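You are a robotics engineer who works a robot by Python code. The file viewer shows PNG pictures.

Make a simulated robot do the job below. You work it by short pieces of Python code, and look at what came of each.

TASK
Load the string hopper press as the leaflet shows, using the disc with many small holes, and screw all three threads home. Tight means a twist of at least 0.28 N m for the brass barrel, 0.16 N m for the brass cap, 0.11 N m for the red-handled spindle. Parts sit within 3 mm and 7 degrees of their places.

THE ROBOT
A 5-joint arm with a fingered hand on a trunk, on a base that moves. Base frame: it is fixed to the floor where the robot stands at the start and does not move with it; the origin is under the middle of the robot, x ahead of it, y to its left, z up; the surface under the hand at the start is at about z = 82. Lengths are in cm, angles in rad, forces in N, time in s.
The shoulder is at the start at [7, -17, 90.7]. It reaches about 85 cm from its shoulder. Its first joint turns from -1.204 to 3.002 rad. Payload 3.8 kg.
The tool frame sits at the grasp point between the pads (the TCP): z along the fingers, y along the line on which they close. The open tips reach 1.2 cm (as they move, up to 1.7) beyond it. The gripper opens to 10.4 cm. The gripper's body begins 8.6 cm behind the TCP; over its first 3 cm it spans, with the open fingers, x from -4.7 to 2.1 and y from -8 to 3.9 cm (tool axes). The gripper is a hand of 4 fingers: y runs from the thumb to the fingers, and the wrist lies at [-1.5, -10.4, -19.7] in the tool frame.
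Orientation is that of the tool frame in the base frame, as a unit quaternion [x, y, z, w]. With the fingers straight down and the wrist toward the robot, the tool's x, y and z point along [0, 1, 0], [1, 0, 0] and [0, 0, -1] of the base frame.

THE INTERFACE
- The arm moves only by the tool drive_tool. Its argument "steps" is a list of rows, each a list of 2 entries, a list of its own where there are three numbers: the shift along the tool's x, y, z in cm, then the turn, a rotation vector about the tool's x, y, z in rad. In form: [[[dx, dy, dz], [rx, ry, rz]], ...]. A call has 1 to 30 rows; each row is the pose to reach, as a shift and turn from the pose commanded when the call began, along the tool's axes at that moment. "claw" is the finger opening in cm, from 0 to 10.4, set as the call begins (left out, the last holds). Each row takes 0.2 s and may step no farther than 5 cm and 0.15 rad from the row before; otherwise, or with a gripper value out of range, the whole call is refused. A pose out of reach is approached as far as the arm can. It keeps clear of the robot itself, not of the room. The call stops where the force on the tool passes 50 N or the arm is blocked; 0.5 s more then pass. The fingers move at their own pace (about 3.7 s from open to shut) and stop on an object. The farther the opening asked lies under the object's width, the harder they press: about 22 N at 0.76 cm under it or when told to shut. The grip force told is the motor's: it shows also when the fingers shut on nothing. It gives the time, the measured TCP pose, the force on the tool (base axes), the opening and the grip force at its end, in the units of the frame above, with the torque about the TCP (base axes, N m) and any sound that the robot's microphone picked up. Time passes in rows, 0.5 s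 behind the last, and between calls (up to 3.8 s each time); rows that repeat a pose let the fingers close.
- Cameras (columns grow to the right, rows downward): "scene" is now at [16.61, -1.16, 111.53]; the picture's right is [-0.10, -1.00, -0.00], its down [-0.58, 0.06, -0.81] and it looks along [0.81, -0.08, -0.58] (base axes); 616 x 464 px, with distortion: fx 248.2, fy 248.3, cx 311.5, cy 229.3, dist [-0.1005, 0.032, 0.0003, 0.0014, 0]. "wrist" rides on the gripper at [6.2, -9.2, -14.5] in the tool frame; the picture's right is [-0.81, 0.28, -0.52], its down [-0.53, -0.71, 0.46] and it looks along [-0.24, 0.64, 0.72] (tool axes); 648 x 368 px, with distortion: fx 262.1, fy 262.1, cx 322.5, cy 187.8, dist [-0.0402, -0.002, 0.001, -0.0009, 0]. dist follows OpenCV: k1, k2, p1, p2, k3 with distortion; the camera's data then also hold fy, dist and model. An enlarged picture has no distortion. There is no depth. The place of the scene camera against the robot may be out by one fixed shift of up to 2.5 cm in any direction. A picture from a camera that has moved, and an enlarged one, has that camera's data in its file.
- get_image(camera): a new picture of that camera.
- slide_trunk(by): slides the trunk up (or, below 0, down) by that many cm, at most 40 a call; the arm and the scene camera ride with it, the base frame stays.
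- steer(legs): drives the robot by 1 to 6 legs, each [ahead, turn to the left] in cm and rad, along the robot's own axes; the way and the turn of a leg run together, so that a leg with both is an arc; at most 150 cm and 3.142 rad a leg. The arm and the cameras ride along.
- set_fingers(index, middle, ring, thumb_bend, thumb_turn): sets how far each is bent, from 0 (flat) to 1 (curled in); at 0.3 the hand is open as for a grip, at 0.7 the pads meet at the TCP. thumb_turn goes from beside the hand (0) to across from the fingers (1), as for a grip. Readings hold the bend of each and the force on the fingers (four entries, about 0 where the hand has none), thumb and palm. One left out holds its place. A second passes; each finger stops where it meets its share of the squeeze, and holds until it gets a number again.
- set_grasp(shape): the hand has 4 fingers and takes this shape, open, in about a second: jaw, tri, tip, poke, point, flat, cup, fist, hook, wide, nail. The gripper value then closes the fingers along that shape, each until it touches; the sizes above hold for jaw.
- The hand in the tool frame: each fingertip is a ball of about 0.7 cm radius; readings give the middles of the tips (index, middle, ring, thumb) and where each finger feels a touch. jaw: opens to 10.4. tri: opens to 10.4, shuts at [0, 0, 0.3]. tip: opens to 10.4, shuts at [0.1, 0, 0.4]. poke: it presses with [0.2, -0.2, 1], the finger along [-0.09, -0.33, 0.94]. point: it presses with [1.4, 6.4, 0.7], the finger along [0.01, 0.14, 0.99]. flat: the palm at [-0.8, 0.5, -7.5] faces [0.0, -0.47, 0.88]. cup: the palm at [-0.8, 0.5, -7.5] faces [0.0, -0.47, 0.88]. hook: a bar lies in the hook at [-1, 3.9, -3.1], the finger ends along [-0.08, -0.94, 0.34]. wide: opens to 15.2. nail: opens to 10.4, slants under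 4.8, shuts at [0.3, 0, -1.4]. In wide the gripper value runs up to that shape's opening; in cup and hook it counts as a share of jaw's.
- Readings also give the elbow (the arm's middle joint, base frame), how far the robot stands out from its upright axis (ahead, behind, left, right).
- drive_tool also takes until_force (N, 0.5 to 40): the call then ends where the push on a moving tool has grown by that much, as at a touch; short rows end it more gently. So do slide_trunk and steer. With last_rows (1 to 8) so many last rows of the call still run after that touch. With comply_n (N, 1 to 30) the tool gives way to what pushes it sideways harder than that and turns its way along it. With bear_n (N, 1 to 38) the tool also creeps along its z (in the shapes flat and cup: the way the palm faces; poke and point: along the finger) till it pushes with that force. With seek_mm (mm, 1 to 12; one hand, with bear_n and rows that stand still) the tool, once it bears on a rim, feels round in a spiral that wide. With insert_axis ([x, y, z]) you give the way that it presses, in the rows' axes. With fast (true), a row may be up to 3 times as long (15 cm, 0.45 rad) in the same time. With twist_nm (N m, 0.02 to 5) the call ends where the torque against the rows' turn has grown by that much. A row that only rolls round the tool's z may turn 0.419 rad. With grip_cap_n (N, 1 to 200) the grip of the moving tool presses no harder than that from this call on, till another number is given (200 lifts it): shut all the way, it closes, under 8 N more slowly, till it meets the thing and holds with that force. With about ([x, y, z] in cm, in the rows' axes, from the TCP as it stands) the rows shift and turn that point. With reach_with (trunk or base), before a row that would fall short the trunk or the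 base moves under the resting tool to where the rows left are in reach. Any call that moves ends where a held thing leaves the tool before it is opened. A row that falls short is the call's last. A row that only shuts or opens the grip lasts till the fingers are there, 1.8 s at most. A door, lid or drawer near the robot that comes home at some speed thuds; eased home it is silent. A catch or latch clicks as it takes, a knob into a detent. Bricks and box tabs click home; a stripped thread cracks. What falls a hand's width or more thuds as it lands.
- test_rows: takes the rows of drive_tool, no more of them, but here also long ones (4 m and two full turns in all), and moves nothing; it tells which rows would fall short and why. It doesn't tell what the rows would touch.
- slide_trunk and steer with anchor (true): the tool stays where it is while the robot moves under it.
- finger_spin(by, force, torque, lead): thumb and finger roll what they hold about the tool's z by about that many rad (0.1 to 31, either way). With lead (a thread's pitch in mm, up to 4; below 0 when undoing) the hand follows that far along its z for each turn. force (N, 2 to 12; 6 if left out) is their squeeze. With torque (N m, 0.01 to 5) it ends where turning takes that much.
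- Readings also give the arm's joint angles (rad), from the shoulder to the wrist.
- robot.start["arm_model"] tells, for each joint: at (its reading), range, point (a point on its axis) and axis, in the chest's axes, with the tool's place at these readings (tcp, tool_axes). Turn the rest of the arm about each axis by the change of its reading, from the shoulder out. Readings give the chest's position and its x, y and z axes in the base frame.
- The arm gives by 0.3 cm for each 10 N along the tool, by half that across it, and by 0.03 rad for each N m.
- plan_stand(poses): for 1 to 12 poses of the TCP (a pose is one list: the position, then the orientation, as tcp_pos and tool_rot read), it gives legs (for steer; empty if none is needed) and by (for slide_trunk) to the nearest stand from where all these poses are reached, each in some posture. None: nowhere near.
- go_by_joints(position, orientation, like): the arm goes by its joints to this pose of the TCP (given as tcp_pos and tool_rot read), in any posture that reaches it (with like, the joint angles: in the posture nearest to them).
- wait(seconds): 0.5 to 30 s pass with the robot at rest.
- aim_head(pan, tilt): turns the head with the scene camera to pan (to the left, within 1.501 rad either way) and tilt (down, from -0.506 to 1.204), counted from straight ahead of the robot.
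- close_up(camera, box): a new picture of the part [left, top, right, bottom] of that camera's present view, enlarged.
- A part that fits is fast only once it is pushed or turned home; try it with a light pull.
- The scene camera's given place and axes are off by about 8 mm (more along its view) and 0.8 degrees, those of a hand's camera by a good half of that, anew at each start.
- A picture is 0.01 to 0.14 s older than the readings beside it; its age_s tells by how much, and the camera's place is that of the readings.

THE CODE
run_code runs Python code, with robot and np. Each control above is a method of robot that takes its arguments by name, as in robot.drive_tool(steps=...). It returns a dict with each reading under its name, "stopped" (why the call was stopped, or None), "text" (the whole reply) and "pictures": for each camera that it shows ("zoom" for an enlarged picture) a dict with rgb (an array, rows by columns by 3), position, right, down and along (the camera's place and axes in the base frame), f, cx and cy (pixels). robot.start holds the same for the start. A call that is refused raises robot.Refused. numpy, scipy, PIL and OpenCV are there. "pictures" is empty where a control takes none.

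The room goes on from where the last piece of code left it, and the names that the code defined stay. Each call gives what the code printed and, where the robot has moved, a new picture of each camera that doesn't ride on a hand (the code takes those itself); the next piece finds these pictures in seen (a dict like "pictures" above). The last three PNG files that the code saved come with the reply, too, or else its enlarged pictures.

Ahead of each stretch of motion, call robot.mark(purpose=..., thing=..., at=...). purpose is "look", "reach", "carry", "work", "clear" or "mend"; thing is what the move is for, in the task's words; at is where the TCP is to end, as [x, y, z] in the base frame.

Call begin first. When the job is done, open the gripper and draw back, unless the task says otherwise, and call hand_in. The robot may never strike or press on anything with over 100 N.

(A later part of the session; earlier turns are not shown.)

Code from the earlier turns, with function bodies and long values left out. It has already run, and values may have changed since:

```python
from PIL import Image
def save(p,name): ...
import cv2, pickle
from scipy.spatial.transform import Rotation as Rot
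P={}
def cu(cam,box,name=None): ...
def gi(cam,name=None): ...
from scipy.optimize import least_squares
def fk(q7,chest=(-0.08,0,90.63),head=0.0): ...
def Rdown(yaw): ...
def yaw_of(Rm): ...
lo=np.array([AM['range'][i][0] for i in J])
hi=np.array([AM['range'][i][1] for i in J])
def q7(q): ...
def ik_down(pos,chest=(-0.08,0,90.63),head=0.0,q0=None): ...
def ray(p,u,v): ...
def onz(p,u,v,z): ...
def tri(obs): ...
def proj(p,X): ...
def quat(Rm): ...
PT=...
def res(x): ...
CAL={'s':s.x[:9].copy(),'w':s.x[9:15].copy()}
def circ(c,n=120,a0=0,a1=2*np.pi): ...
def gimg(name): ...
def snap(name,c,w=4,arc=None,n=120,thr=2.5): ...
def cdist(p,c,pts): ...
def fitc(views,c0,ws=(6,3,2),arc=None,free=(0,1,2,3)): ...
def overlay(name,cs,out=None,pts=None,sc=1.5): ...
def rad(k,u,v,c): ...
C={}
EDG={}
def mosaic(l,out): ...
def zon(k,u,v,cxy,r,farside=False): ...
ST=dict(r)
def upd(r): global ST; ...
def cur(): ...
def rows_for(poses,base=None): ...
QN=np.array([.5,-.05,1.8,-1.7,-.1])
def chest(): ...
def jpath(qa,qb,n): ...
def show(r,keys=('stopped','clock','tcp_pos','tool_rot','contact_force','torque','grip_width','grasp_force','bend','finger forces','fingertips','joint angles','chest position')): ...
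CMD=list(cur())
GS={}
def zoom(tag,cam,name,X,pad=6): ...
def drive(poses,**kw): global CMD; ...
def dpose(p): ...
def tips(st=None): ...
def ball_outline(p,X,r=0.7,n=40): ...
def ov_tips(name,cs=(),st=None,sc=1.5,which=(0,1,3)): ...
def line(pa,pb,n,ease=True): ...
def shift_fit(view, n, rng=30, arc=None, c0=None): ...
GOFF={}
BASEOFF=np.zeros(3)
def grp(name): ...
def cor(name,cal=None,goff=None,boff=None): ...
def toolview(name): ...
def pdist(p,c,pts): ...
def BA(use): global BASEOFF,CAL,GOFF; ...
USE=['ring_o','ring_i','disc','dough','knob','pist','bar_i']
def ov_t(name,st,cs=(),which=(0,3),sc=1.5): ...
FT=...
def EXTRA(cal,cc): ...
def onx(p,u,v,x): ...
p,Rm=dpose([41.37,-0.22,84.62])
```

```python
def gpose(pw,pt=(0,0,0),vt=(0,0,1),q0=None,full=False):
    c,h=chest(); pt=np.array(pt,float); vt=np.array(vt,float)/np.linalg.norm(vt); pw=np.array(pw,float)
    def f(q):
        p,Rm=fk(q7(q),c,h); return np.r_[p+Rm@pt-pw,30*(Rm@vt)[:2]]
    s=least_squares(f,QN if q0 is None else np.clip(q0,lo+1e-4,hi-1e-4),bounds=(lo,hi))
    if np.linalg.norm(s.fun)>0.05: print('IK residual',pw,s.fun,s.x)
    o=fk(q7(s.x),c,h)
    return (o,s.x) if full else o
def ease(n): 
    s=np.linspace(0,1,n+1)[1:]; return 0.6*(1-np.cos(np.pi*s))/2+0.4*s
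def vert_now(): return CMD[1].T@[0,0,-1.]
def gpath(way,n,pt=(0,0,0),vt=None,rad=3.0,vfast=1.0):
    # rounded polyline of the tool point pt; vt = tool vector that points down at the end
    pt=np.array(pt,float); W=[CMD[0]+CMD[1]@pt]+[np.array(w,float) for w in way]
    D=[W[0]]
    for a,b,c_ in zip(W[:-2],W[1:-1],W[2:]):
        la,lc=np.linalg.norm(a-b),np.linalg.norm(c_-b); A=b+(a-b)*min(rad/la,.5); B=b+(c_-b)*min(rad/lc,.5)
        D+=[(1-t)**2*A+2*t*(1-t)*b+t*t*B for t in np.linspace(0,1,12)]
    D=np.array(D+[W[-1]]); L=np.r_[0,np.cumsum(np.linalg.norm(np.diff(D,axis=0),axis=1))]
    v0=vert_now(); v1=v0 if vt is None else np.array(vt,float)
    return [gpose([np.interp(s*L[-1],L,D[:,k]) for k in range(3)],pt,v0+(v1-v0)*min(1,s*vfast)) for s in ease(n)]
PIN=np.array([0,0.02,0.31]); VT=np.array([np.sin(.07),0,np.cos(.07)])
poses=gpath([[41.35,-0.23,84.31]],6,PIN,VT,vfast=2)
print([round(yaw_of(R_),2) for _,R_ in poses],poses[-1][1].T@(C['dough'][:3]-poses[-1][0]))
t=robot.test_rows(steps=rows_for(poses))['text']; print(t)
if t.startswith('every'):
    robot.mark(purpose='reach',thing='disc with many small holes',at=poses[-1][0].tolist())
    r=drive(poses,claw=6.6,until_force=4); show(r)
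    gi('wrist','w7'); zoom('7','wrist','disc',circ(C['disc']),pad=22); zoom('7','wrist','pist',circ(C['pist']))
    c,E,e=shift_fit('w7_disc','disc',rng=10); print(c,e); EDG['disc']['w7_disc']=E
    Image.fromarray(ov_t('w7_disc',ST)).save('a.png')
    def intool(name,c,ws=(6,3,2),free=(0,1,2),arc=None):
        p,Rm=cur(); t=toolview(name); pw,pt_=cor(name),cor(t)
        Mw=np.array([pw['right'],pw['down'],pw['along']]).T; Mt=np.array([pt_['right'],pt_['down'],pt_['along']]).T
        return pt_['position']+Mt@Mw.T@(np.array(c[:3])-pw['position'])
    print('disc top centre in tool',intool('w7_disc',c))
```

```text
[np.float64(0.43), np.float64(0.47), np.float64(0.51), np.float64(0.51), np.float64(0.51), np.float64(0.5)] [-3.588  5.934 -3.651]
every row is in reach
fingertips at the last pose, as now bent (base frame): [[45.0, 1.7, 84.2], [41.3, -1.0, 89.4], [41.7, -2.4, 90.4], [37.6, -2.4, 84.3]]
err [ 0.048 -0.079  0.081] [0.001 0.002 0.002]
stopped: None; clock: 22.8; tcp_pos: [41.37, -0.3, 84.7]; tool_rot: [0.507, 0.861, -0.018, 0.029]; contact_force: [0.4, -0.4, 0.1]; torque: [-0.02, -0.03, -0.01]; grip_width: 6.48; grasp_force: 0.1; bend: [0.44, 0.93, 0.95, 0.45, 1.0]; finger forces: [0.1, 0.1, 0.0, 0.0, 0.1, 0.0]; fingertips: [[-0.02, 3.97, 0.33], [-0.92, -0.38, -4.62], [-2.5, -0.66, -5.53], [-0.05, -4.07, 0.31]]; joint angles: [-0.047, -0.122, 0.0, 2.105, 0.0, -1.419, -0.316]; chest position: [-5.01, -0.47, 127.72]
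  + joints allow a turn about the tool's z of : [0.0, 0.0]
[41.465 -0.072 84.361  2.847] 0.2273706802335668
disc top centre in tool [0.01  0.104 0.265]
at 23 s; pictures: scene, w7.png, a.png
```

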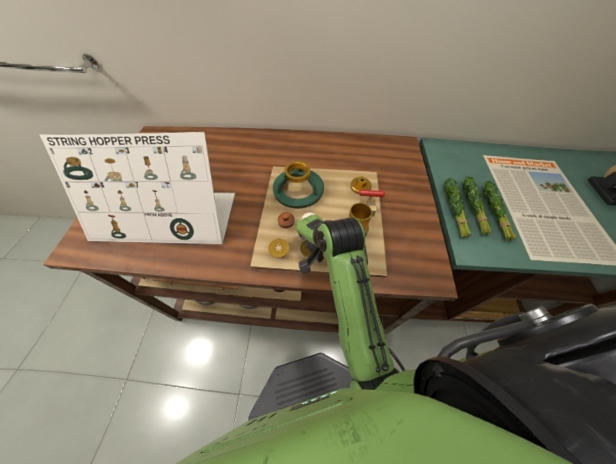

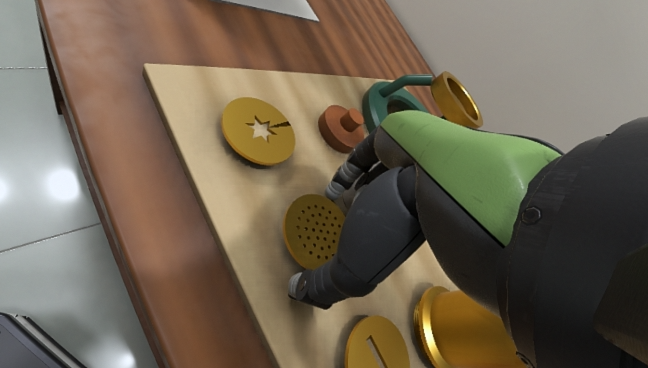

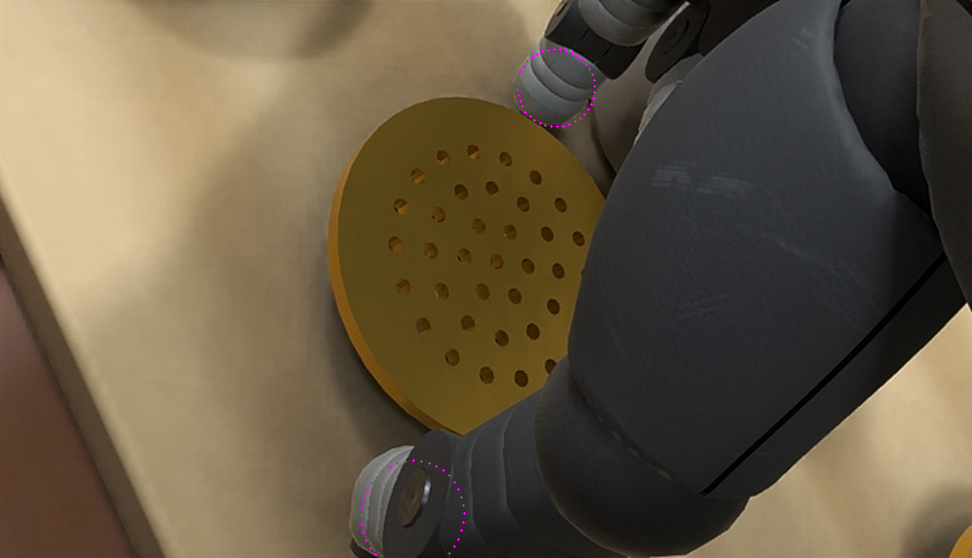

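```python
hold=lambda n=1:[(CMD[0].copy(),CMD[1].copy())]*n
r=drive([(CMD[0]+[0,0,-0.05],CMD[1])]*5,claw=4.6,grip_cap_n=8); show(r)
def held(tag,c0,rng=12,arc=None,pad=14):
    gi('wrist','w'+tag); GS[tag]=ST
    p,Rm=cur(); v=zoom(tag,'wrist','held',circ(c0)@Rm.T+p,pad=pad); t=toolview(v)
    return t
t=held('8',[0,0,.25,2.847])
c,E,e=fitc([t],[0,0.05,.22,2.847,0,0.07],ws=(7,4,2),free=(0,1,2,4,5)); print(c,e)
overlay(t,[c],'a.png');
```

```text
err [ 0.031 -0.072  0.102] [-0.002 -0.002  0.005]
stopped: None; clock: 24.9; tcp_pos: [41.37, -0.32, 84.7]; tool_rot: [0.505, 0.862, -0.018, 0.031]; contact_force: [0.6, 0.1, 0.2]; torque: [0.06, 0.02, 0.0]; grip_width: 5.14; grasp_force: 8.3; bend: [0.5, 1.0, 1.0, 0.5, 1.0]; finger forces: [7.1, 0.0, 0.0, 0.1, 7.3, 0.1]; fingertips: [[-0.02, 3.36, 0.4], [-0.89, -0.28, -5.75], [-2.49, -0.49, -6.53], [0.01, -3.32, 0.28]]; joint angles: [-0.047, -0.12, 0.0, 2.105, 0.0, -1.419, -0.318]; chest position: [-5.01, -0.47, 127.72]
  + mean force : [-0.29, -0.13, -0.17]
  + touch : [[0.04, 2.8, 0.35], None, None, [-0.05, -2.88, 0.32]]
  + joints allow a turn about the tool's z of : [0.0, 0.0]
[0.065 0.078 0.242 2.847 0.003 0.07 ] 0.21275522009534004
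at 25 s; pictures: scene, w8.png, a.png
```

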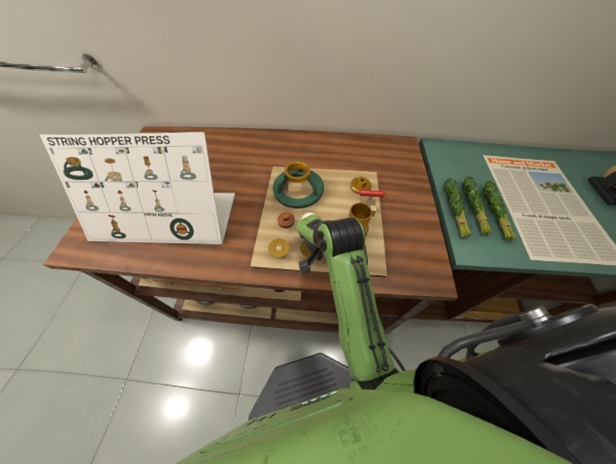

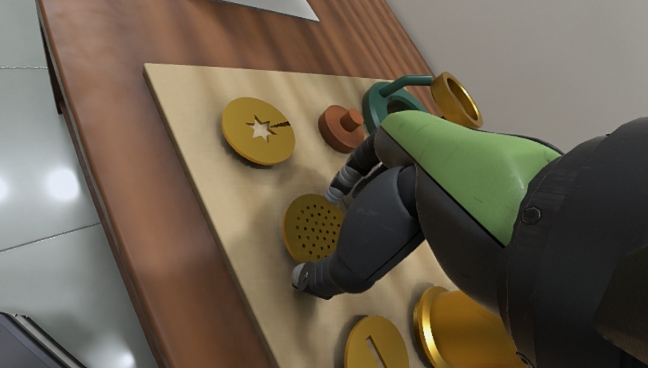

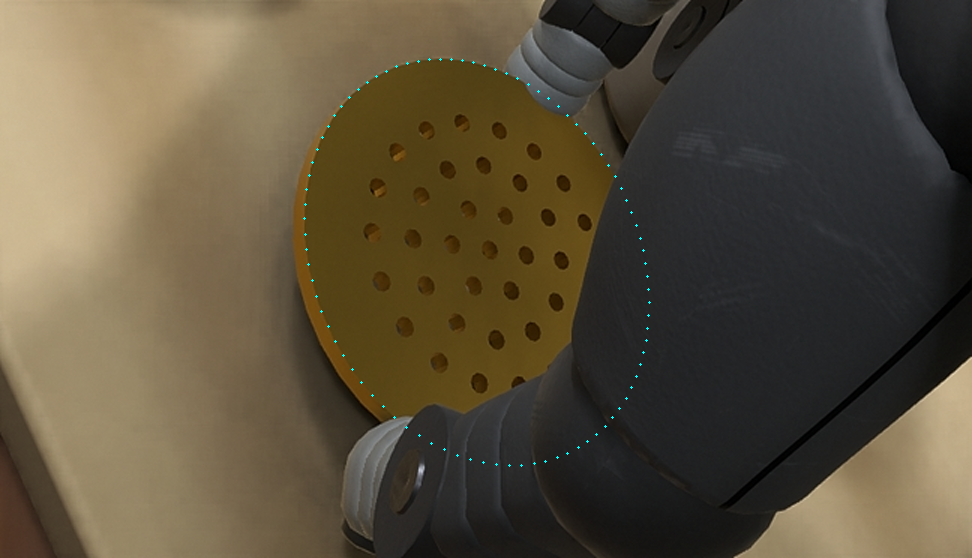

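```python
DT=c.copy()
poses=gpath([[41.2,-0.3,94.5],[60,2.3,95],[63.8,2.83,93.8]],20,DT[:3],VT,rad=4.5)
t=robot.test_rows(steps=rows_for(poses))['text']; print(t)
if t.startswith('every'):
    robot.mark(purpose='carry',thing='disc with many small holes',at=[63.8,2.8,92.6])
    r=drive(poses); show(r)
    t=held('9',DT,pad=25)
    DT,E,e=fitc([t],DT,ws=(7,4,2),free=(0,1,2,4,5)); print('disc in tool',DT,e)
    c,E,e=shift_fit('w9_held','ring_o',rng=10); print(c,e,len(E),intool('w9_held',c))
    zoom('9','scene','stand',circ(C['ring_o']))
    mosaic([overlay('w9_held',[C['ring_o'],C['ring_i']]),overlay('s9_stand',[C['ring_o']])],'a.png')
```

```text
every row is in reach
fingertips at the last pose, as now bent (base frame): [[66.8, 3.9, 93.6], [63.6, 2.2, 99.8], [64.0, 0.7, 100.7], [60.6, 1.4, 93.7]]
err [ 0.054 -0.096 -0.026] [-0.001  0.003  0.001]
stopped: None; clock: 29.3; tcp_pos: [63.8, 2.66, 94.02]; tool_rot: [0.556, 0.83, -0.021, 0.028]; contact_force: [0.7, -0.2, -0.9]; torque: [0.0, -0.01, 0.0]; grip_width: 5.04; grasp_force: 8.5; bend: [0.5, 1.0, 1.0, 0.5, 1.0]; finger forces: [7.3, 0.0, 0.0, 0.0, 7.2, 0.0]; fingertips: [[-0.02, 3.36, 0.4], [-0.88, -0.17, -5.75], [-2.52, -0.36, -6.57], [0.01, -3.32, 0.28]]; joint angles: [0.681, -0.024, 0.0, 1.379, 0.0, -1.414, -0.145]; chest position: [-5.01, -0.58, 127.79]
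  + touch : [[0.04, 2.82, 0.44], None, None, [-0.02, -2.81, 0.3]]
  + joints allow a turn about the tool's z of : [0.0, 0.0]
disc in tool [0.145 0.067 0.313 2.847 0.031 0.038] 0.19682815484830452
[63.772  2.758 91.397  3.798] 0.23787906394574385 65 [0.192 0.078 2.47 ]
at 29 s; pictures: scene, w9.png, a.png
```

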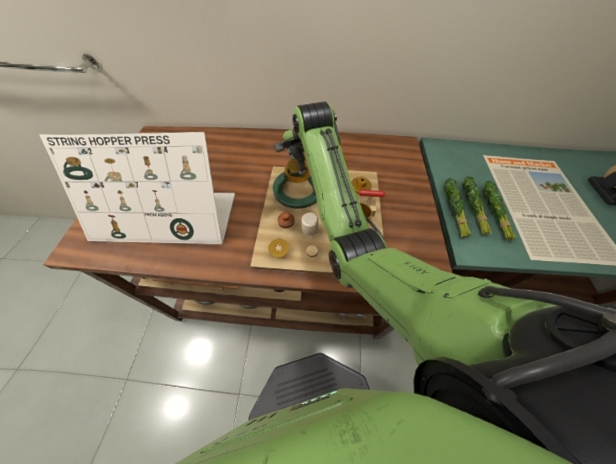

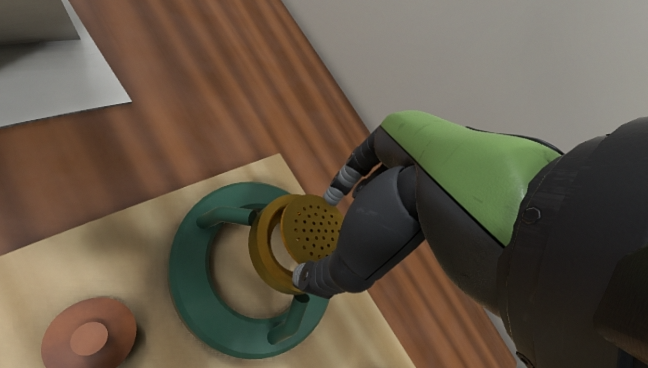

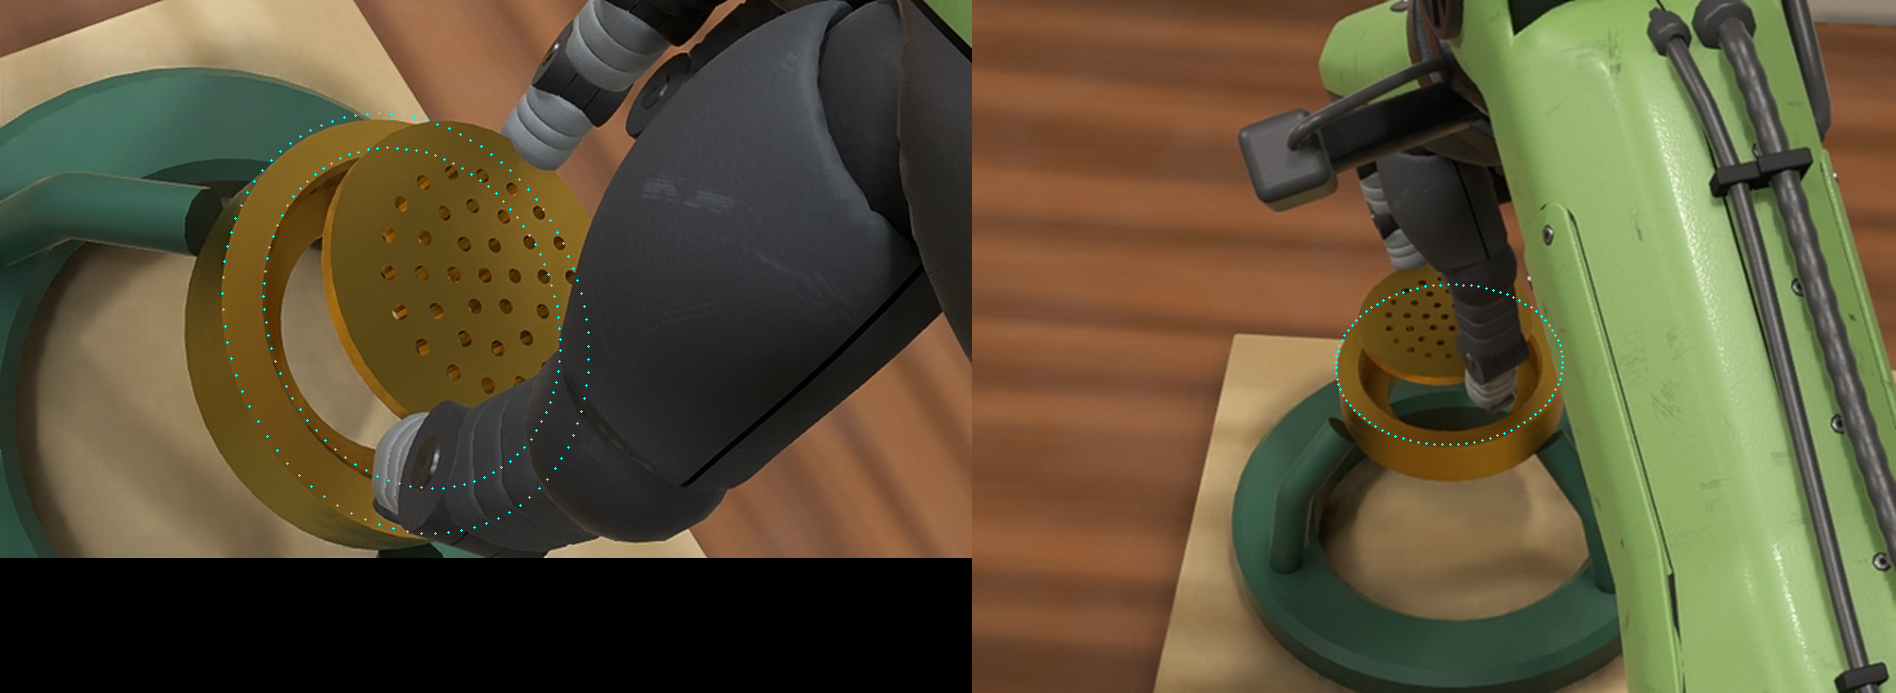

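```python
D8=np.array([0.065,0.078,0.242,2.847,0.003,0.07])
def plane_img(t,c,res=0.02,R_=3.0):
    g=np.arange(-R_,R_,res); xx,yy=np.meshgrid(g,g); X=Rot.from_rotvec([c[4],c[5],c[6] if len(c)>6 else 0]).apply(np.c_[xx.ravel(),yy.ravel(),0*xx.ravel()])+c[:3]
    uv=proj(cor(t),X).astype(np.float32); return cv2.remap(np.asarray(P[t]['rgb']).astype(np.uint8),uv[:,0].reshape(xx.shape),uv[:,1].reshape(xx.shape),cv2.INTER_CUBIC)
ims=[plane_img(t,D8,0.008) for t in('t8_held','t9_held')]
for im in ims: cv2.circle(im,(375,375),int(2.847/.008),(0,255,255),1); cv2.drawMarker(im,(375,375),(0,255,255),cv2.MARKER_CROSS,40)
mosaic(ims,'a.png')
for n in ('ring_o','ring_i'):
    c,E,e=fitc(['w9_held'],np.r_[63.772,2.758,91.397,C[n][3]],ws=(3,2),arc=(-2.0,0.3),free=(0,1)); print(n,c,e,intool('w9_held',c))
```

```text
ring_o [63.77   2.756 91.397  3.798] 0.24476411898118083 [0.192 0.076 2.471]
ring_i [63.768  2.756 91.397  3.091] 0.22788073443979628 [0.192 0.074 2.471]
at 29 s; pictures: a.png
```

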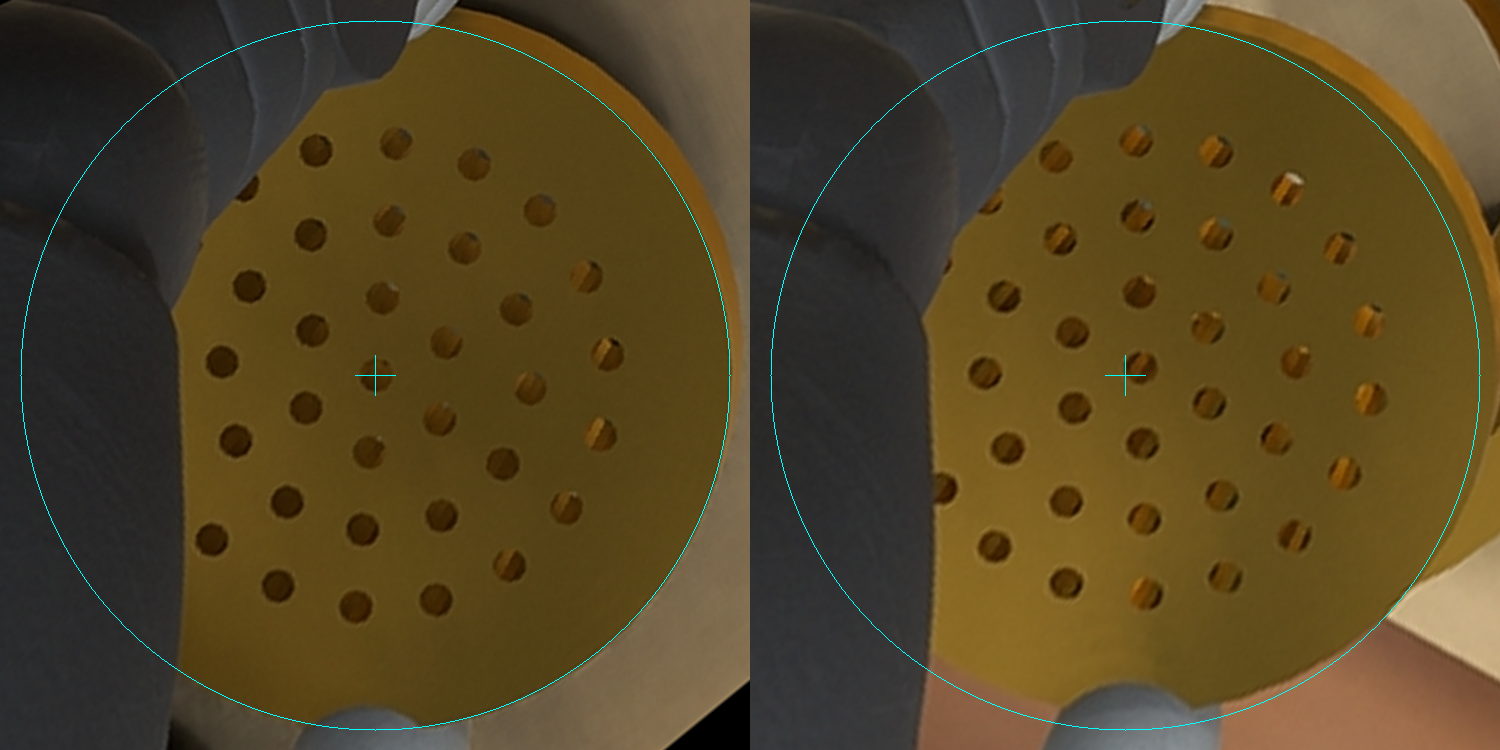

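```python
A=np.array([(375,375),(396,143),(316,150),(474,164),(540,210),(586,276),(607,354),(600,434),(566,508),(509,565),(436,600),(356,607),(278,586),(212,540),(222,361),(249,286)])*0.008-3
B=np.array([(391,367),(386,141),(306,157),(466,151),(537,189),(590,248),(619,320),(620,398),(595,472),(545,536),(475,577),(396,593),(316,583),(244,546),(235,373),(254,296)])*0.008-3
pc=cor('t9_held'); uv=proj(pc,Rot.from_rotvec([D8[4],D8[5],0]).apply(np.c_[B,0*B[:,0]])+D8[:3])
s=least_squares(lambda x:(proj(pc,Rot.from_rotvec(x[3:]).apply(np.c_[A,0*A[:,0]])+x[:3])-uv).ravel(),np.r_[D8[:3],0,0.07,-.1]); print(s.x,np.std(s.fun))
nz=Rot.from_rotvec(s.x[3:]).apply([0,0,1.]); dc=(s.x[:3]+DT[:3])/2+0.15*nz
ringw=CMD[0]+CMD[1]@np.array([0.192,0.076,2.471]); print(nz,dc,ringw,C['ring_o'])
```

```text
[ 0.124  0.118  0.386  0.027  0.035 -0.098] 0.16358991223590122
[ 0.033 -0.028  0.999] [0.139 0.088 0.499] [63.825  2.767 91.558] [63.8    2.825 91.499  3.798]
at 29 s; pictures: none, as the robot has not moved
```

```python
VT2=np.array([0.042,-0.02,1.0])
poses=gpath([[ringw[0],ringw[1],92.12]],5,dc,VT2,vfast=1.5)
r=drive(poses,until_force=2.5); show(r)
t=held('10',DT,pad=30)
DT,E,e=fitc([t],DT,ws=(4,2),free=(0,1,2)); print('disc in tool',DT,e)
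for n in ('ring_o',):
    c,E,e=shift_fit('w10_held',n,rng=10,arc=(-2.2,0.4)); print(c,e,len(E),intool('w10_held',c))
mosaic([overlay('w10_held',[c]),overlay(t,[DT])],'a.png')
```

```text
stopped: stopped in row 5: the force on the tool changed by as much as was asked; the commanded pose now lies on the row's line, as far along as the tool got; clock: 31.0; tcp_pos: [63.78, 2.75, 92.85]; tool_rot: [0.573, 0.819, -0.006, 0.022]; contact_force: [-0.4, -0.4, 0.0]; torque: [-0.02, 0.03, -0.01]; grip_width: 5.04; grasp_force: 7.8; bend: [0.5, 1.0, 1.0, 0.51, 1.0]; finger forces: [7.3, 0.1, 0.1, 0.1, 8.2, 0.0]; fingertips: [[-0.02, 3.36, 0.4], [-0.88, -0.17, -5.75], [-2.52, -0.36, -6.57], [0.01, -3.32, 0.28]]; joint angles: [0.656, -0.019, 0.0, 1.372, 0.0, -1.368, -0.096]; chest position: [-5.04, -0.59, 127.79]
  + touch : [[0.05, 2.66, 0.36], None, None, [0.02, -2.87, 0.43]]
  + joints allow a turn about the tool's z of : [0.0, 0.0]
  + stopped in row 5 : the force on the tool changed by as much as was asked; the commanded pose now lies on the row's line, as far along as the tool got
disc in tool [0.151 0.098 0.337 2.847 0.031 0.038] 0.2954881935496356
[63.968  2.758 91.359  3.798] 0.24665405233095883 114 [0.176 0.046 1.416]
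at 31 s; pictures: scene, w10.png, a.png
```

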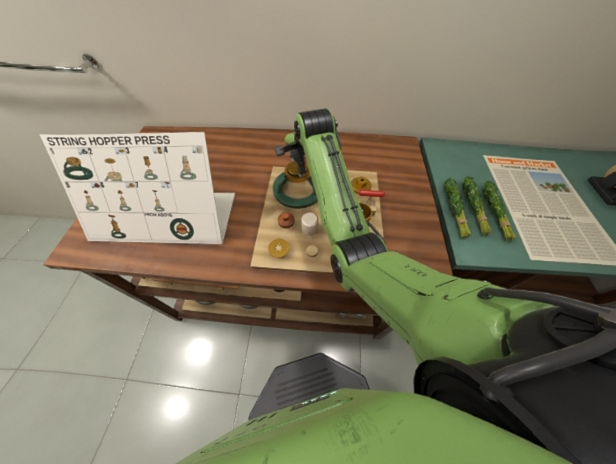

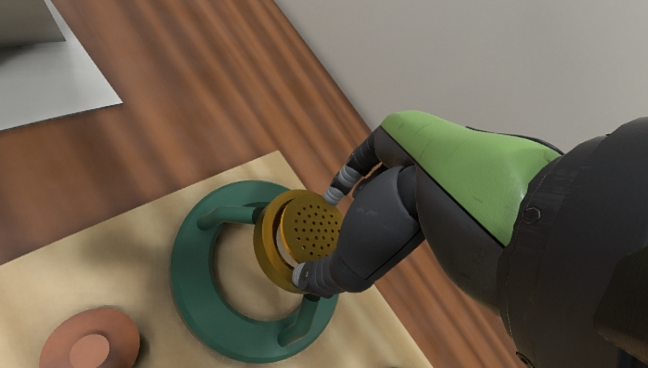

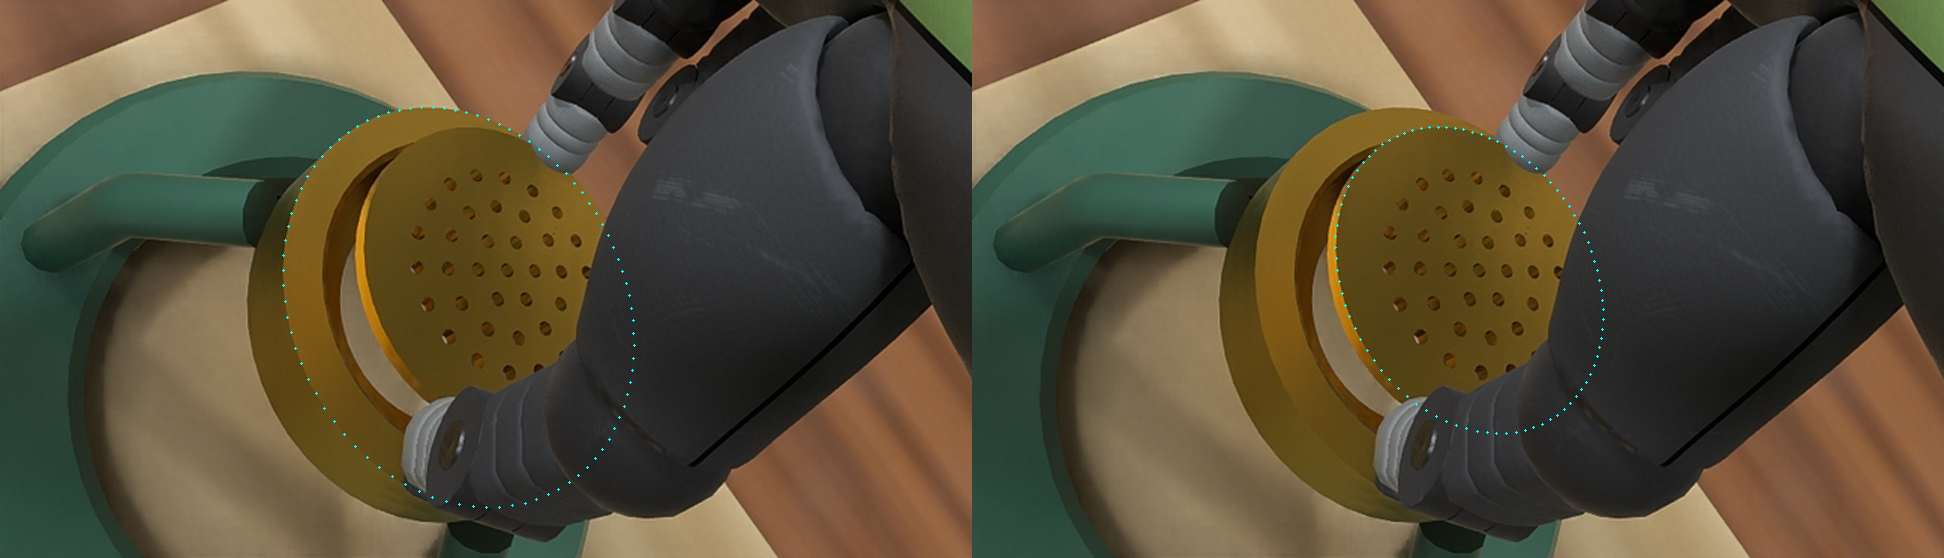

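```python
robot.mark(purpose='clear',thing='disc with many small holes',at=[63.8,2.8,92.9])
r=drive(hold(3),claw=7.2); show(r)
t=held('11',DT,pad=30); save(P['w11_held'],'a.png')
```

```text
err [ 0.04 -0.1  -0.12] [ 0.002 -0.001  0.   ]
stopped: None; clock: 32.6; tcp_pos: [63.82, 2.65, 92.73]; tool_rot: [0.573, 0.819, -0.005, 0.022]; contact_force: [1.1, 1.1, -0.2]; torque: [0.0, -0.02, 0.02]; grip_width: 7.31; grasp_force: 0.0; bend: [0.42, 0.93, 0.95, 0.42, 1.0]; finger forces: [0.0, 0.1, 0.1, 0.0, 0.0, 0.0]; fingertips: [[0.04, 4.28, 0.33], [-0.93, -0.47, -4.71], [-2.52, -0.71, -5.6], [0.07, -4.37, 0.33]]; joint angles: [0.653, -0.019, 0.0, 1.379, 0.0, -1.368, -0.096]; chest position: [-5.03, -0.59, 127.79]
  + mean force : [-0.02, 0.13, 0.16]
  + joints allow a turn about the tool's z of : [0.0, 0.0]
at 33 s; pictures: scene, w11.png, a.png
```

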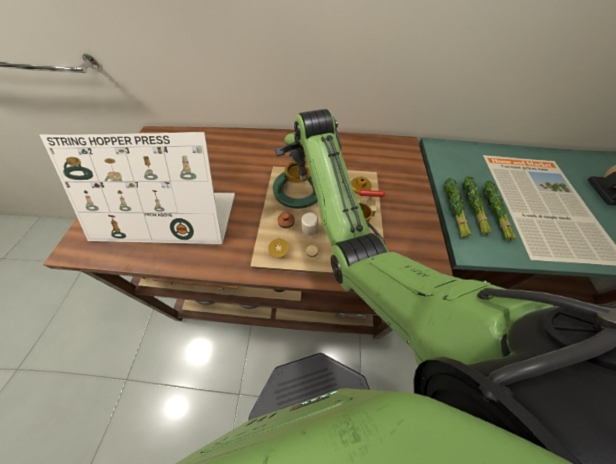

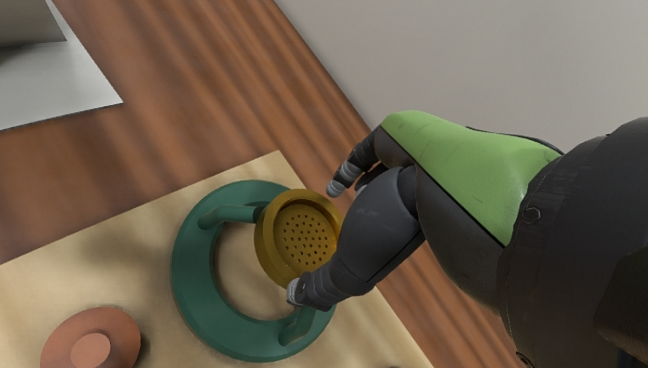

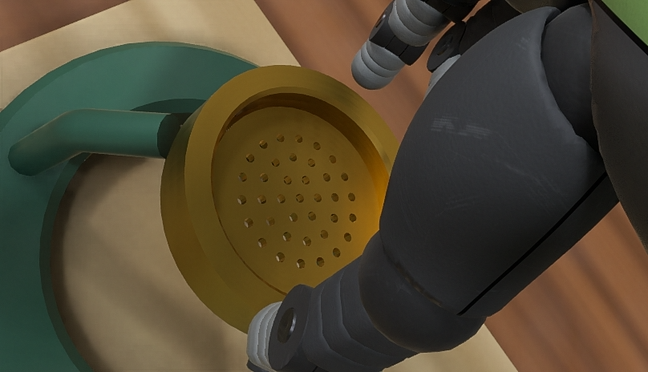

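```python
def disc_pose(view,uv,x0):
    pc=cor(view); best=None; uv=np.array(uv,float)
    for sg in (1,-1):
        a=sg*np.arange(len(uv))*2*np.pi/18; M=np.c_[1.86*np.cos(a),1.86*np.sin(a),0*a]
        for ph in np.linspace(0,6,7):
            s=least_squares(lambda x:(proj(pc,(Rot.from_rotvec([x[3],x[4],0])*Rot.from_euler('z',x[5])).apply(M)+x[:3])-uv).ravel(),np.r_[x0,0,0,ph])
            if best is None or s.cost<best.cost: best=s
    return best.x,np.std(best.fun)
c,E,e=shift_fit('w11_held','ring_o',rng=12,arc=(-2.6,0.4)); print(c,e)
x,e=disc_pose('w11_held',[(281,138),(299,139),(316,146),(332,159),(344,177),(351,197),(352,218),(347,237),(336,252),(320,262),(301,264),(281,257),(262,243),(249,223),(241,200),(242,178),(251,158),(264,145)],c[:3]); print(x,e,x[:3]-c[:3])
zoom('11','scene','stand',circ(C['ring_o']))
cu('wrist',[240,185,360,290],'w11_z')
mosaic([overlay('w11_z',[],sc=1.7),overlay('s11_stand',[])],'a.png')
```

```text
[63.866  2.846 91.487  3.798] 0.23623634760764578
[63.955  2.753 90.539  0.008 -0.003  1.089] 0.3868677586222803 [ 0.089 -0.093 -0.948]
at 33 s; pictures: w11_z.png
```

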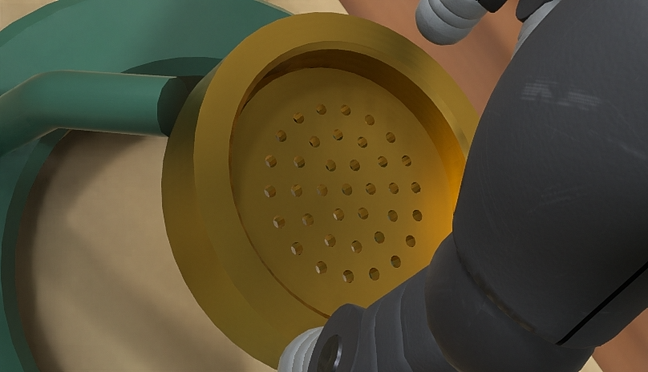

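```python
bc=C['bar_i'][:3].copy()
poses=gpath([[63,2,96.5],[bc[0],bc[1],96.8],[bc[0],bc[1],93.3]],16,PIN,[0,0,1],rad=3)
t=robot.test_rows(steps=rows_for(poses))['text']; print(t)
if t.startswith('every'):
    robot.mark(purpose='reach',thing='brass barrel',at=[bc[0],bc[1],90.9])
    r=drive(poses); show(r)
    gi('wrist','w12'); v=zoom('12','wrist','bar',np.vstack([circ(C['bar_i']),circ([bc[0],bc[1],84.5,3.5])]),pad=8)
    c,E,e=shift_fit(v,'bar_i',rng=12); print(c,e,intool(v,c))
    overlay(v,[c,np.r_[c[:3],2.85],np.r_[c[:2],c[2]-7.55,3.5]],'a.png')
```

```text
every row is in reach
fingertips at the last pose, as now bent (base frame): [[51.4, -14.2, 93.2], [46.6, -14.2, 98.2], [46.0, -15.7, 99.1], [42.9, -12.5, 93.2]]
err [-0.176 -0.089 -0.01 ] [ 0.003 -0.003 -0.007]
stopped: None; clock: 36.4; tcp_pos: [47.2, -13.53, 93.6]; tool_rot: [0.774, 0.633, 0.002, 0.0]; contact_force: [-0.2, -0.7, -0.3]; torque: [0.02, 0.01, 0.01]; grip_width: 7.31; grasp_force: 0.0; bend: [0.42, 0.93, 0.95, 0.42, 1.0]; finger forces: [0.0, 0.0, 0.1, 0.1, 0.1, 0.0]; fingertips: [[0.04, 4.28, 0.33], [-0.93, -0.47, -4.71], [-2.56, -0.72, -5.48], [0.07, -4.37, 0.33]]; joint angles: [0.15, 0.295, 0.0, 2.206, 0.0, -1.775, 0.504]; chest position: [-5.03, -0.59, 127.79]
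  + joints allow a turn about the tool's z of : [0.0, 0.0]
[ 47.37  -13.451  92.097   2.63 ] 0.20885531510829827 [0.014 0.21  1.499]
at 36 s; pictures: scene, w12.png, a.png
```

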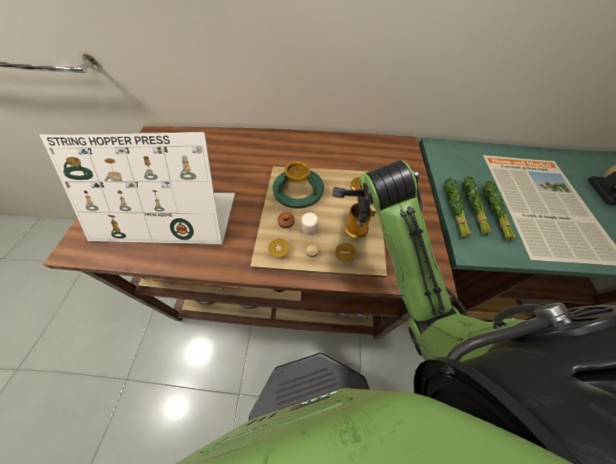

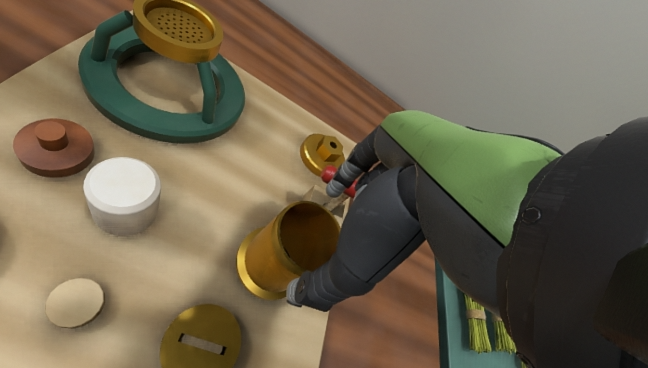

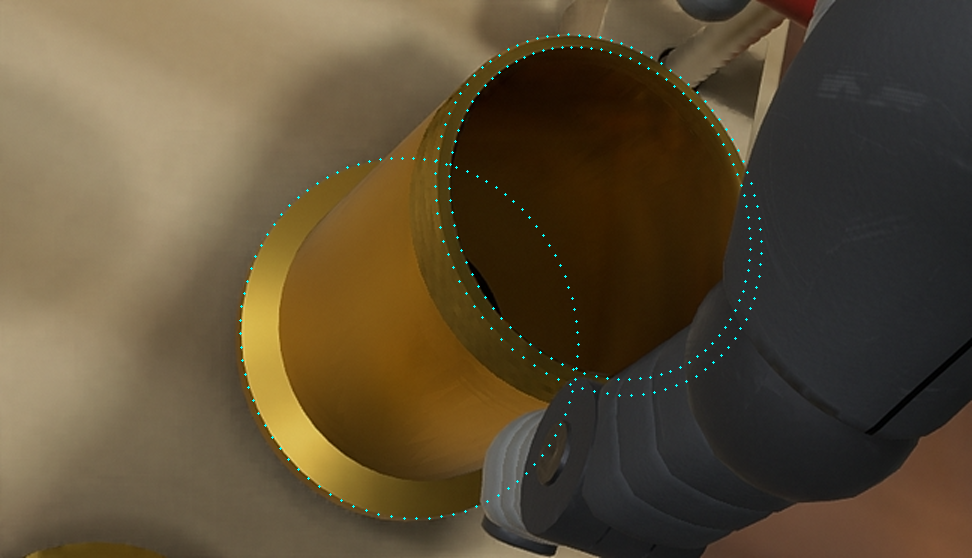

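```python
for n in ('dough','pist'): zoom('12','wrist',n,circ(C[n]),pad=14)
zoom('12','wrist','cap',circ([64,-17.4,85,3.3]))
bw=CMD[0]+CMD[1]@intool(v,c); print(bw)
BT=np.array([0.03,0.07,-1.2])
r=drive(gpath([(bw+bc)/2],4,BT,[0,0,1]),until_force=5)
if not r['stopped']:
    r=drive(hold(5),claw=4.4,grip_cap_n=14)
show(r)
t=held('13',np.r_[BT,2.63],pad=40)
c,E,e=fitc([t],np.r_[BT,2.63],ws=(5,3,2),free=(0,1,2)); print(c,e); BTm=c.copy()
overlay(t,[c,np.r_[c[:3],2.85],np.r_[c[:2],c[2]+7.55,3.5]],'a.png');
```

```text
[ 47.524 -13.498  92.108]
err [ 0.024 -0.051  0.012] [ 0.004 -0.005 -0.001]
err [ 0.056 -0.073 -0.012] [ 0.002 -0.003 -0.002]
stopped: None; clock: 40.0; tcp_pos: [47.45, -13.58, 90.9]; tool_rot: [0.766, 0.642, 0.003, 0.0]; contact_force: [0.9, -0.2, 0.6]; torque: [-0.03, -0.03, 0.0]; grip_width: 5.03; grasp_force: 14.1; bend: [0.5, 1.0, 1.0, 0.51, 1.0]; finger forces: [13.8, 0.0, 0.0, 0.0, 13.0, 0.0]; fingertips: [[0.07, 3.35, 0.4], [-0.91, -0.36, -5.79], [-2.44, -0.53, -6.51], [0.04, -3.29, 0.33]]; joint angles: [0.096, 0.29, 0.0, 2.155, 0.0, -1.665, 0.496]; chest position: [-5.01, -0.6, 127.79]
  + mean force : [0.38, -0.2, 0.14]
  + touch : [[0.03, 2.92, 0.34], None, None, [0.06, -2.84, 0.31]]
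  + joints allow a turn about the tool's z of : [0.0, 0.0]
[ 0.038  0.159 -1.183  2.63 ] 0.2622675891598061
at 40 s; pictures: scene, w13.png, a.png
```

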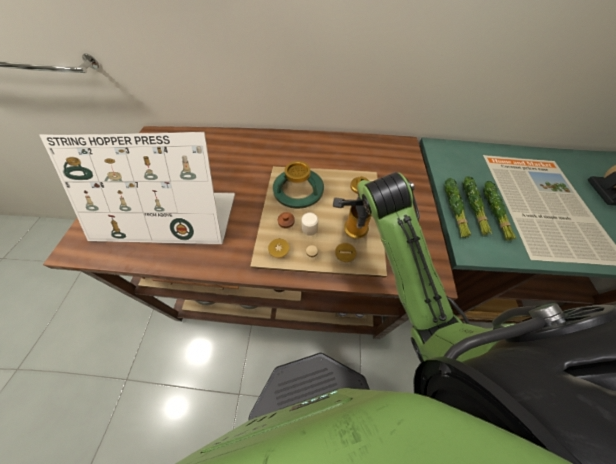

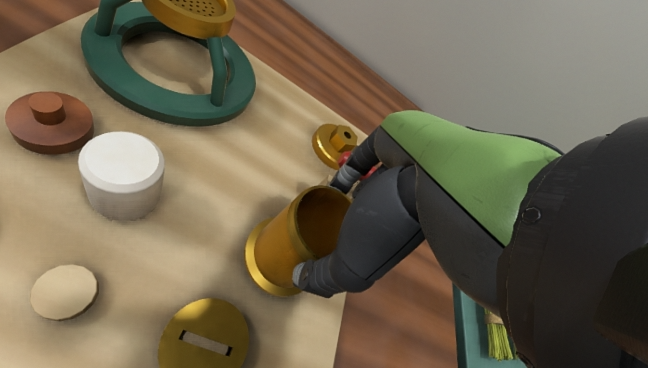

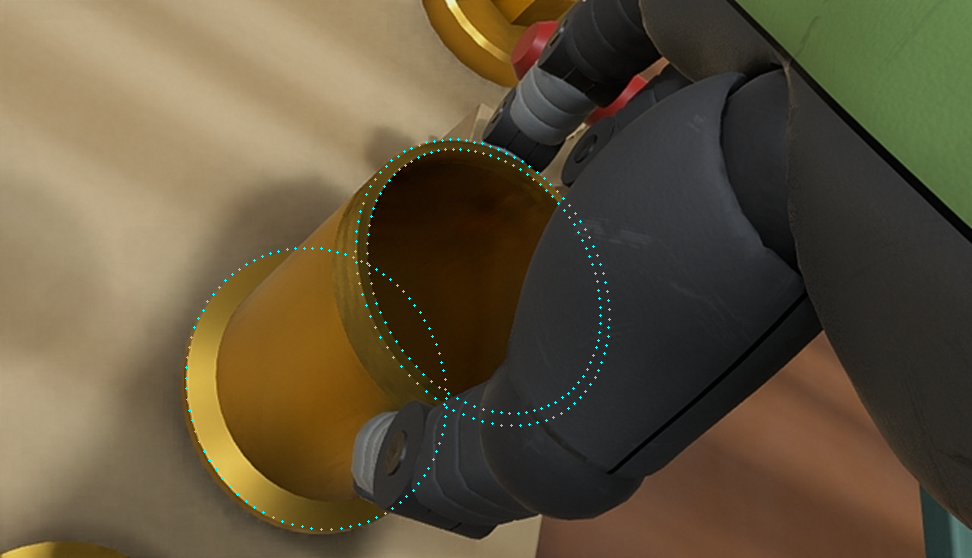

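```python
FL0,E,e=fitc([t],np.r_[BTm[:2],BTm[2]+7.25,2.85],ws=(4,2),arc=(-1.1,1.1),free=(0,1)); print('flange root',FL0,e,len(E),vert_now())
BB=np.array([BTm[0],BTm[1],BTm[2]])+8.9*vert_now()
RW=np.array([63.83,2.80,91.5])
poses=gpath([[47.6,-13.2,88.5],[55,-5.5,94],[RW[0]-.5,RW[1]-.5,93.6],[RW[0],RW[1],92.4]],22,BB,vert_now(),rad=4)
tt=robot.test_rows(steps=rows_for(poses))['text']; print(tt)
if tt.startswith('every'):
    robot.mark(purpose='carry',thing='brass barrel',at=[63.8,2.8,99])
    r=drive(poses+poses[-1:]*2); show(r)
    GS['14']=ST; gi('wrist','w14'); p,Rm=cur()
    v=zoom('14','wrist','held',np.vstack([circ(C['ring_o']),circ(BTm)@Rm.T+p]),pad=8); t=toolview(v)
    c1,E,e=fitc([t],BTm,ws=(7,3,2),free=(0,1,2)); print('top',c1,e,len(E))
    c2,E,e=fitc([t],FL0+[0,0,c1[2]-BTm[2],0],ws=(7,3,2),arc=(-1.1,1.1),free=(0,1)); print('flange root',c2,e,len(E),vert_now())
    v2=zoom('14','wrist','ring',circ(C['ring_o']),pad=8); zoom('14','scene','stand',circ([63.8,2.8,95,4]))
    mosaic([overlay(t,[c1,c2]),overlay(v2,[C['ring_o']])],'a.png'); overlay('s14_stand',[C['ring_o']],'b.png')
```

```text
flange root [0.052 0.067 6.067 2.85 ] 0.2595210830268525 1 [-0.003 -0.002  1.   ]
every row is in reach
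fingertips at the last pose, as now bent (base frame): [[66.7, 3.8, 99.6], [63.5, 1.9, 105.8], [63.8, 0.3, 106.5], [60.4, 1.9, 99.7]]
err [ 0.06   0.017 -0.247] [ 0.004  0.001 -0.003]
stopped: None; clock: 45.0; tcp_pos: [63.75, 2.74, 99.87]; tool_rot: [0.601, 0.799, 0.003, -0.002]; contact_force: [-0.6, 0.0, -3.9]; torque: [-0.02, -0.03, -0.01]; grip_width: 4.87; grasp_force: 13.8; bend: [0.5, 1.0, 1.0, 0.52, 1.0]; finger forces: [13.4, 0.0, 0.0, 0.0, 13.4, 0.0]; fingertips: [[-0.11, 3.12, 0.41], [-0.9, -0.2, -5.81], [-2.5, -0.37, -6.63], [-0.01, -3.34, 0.31]]; joint angles: [0.754, -0.019, 0.0, 1.461, 0.0, -1.566, -0.01]; chest position: [-4.97, -0.72, 127.69]
  + mean force : [0.41, 0.1, -4.99]
  + touch : [[-0.1, 2.81, 0.38], None, None, [0.01, -2.87, 0.27]]
  + joints allow a turn about the tool's z of : [0.0, 0.0]
top [-0.007  0.115 -1.166  2.63 ] 0.2476989371297389 1
flange root [-0.     0.047  6.084  2.85 ] 0.23201227731604548 1 [-0.004 -0.002  1.   ]
at 45 s; pictures: scene, w14.png, a.png, b.png
```

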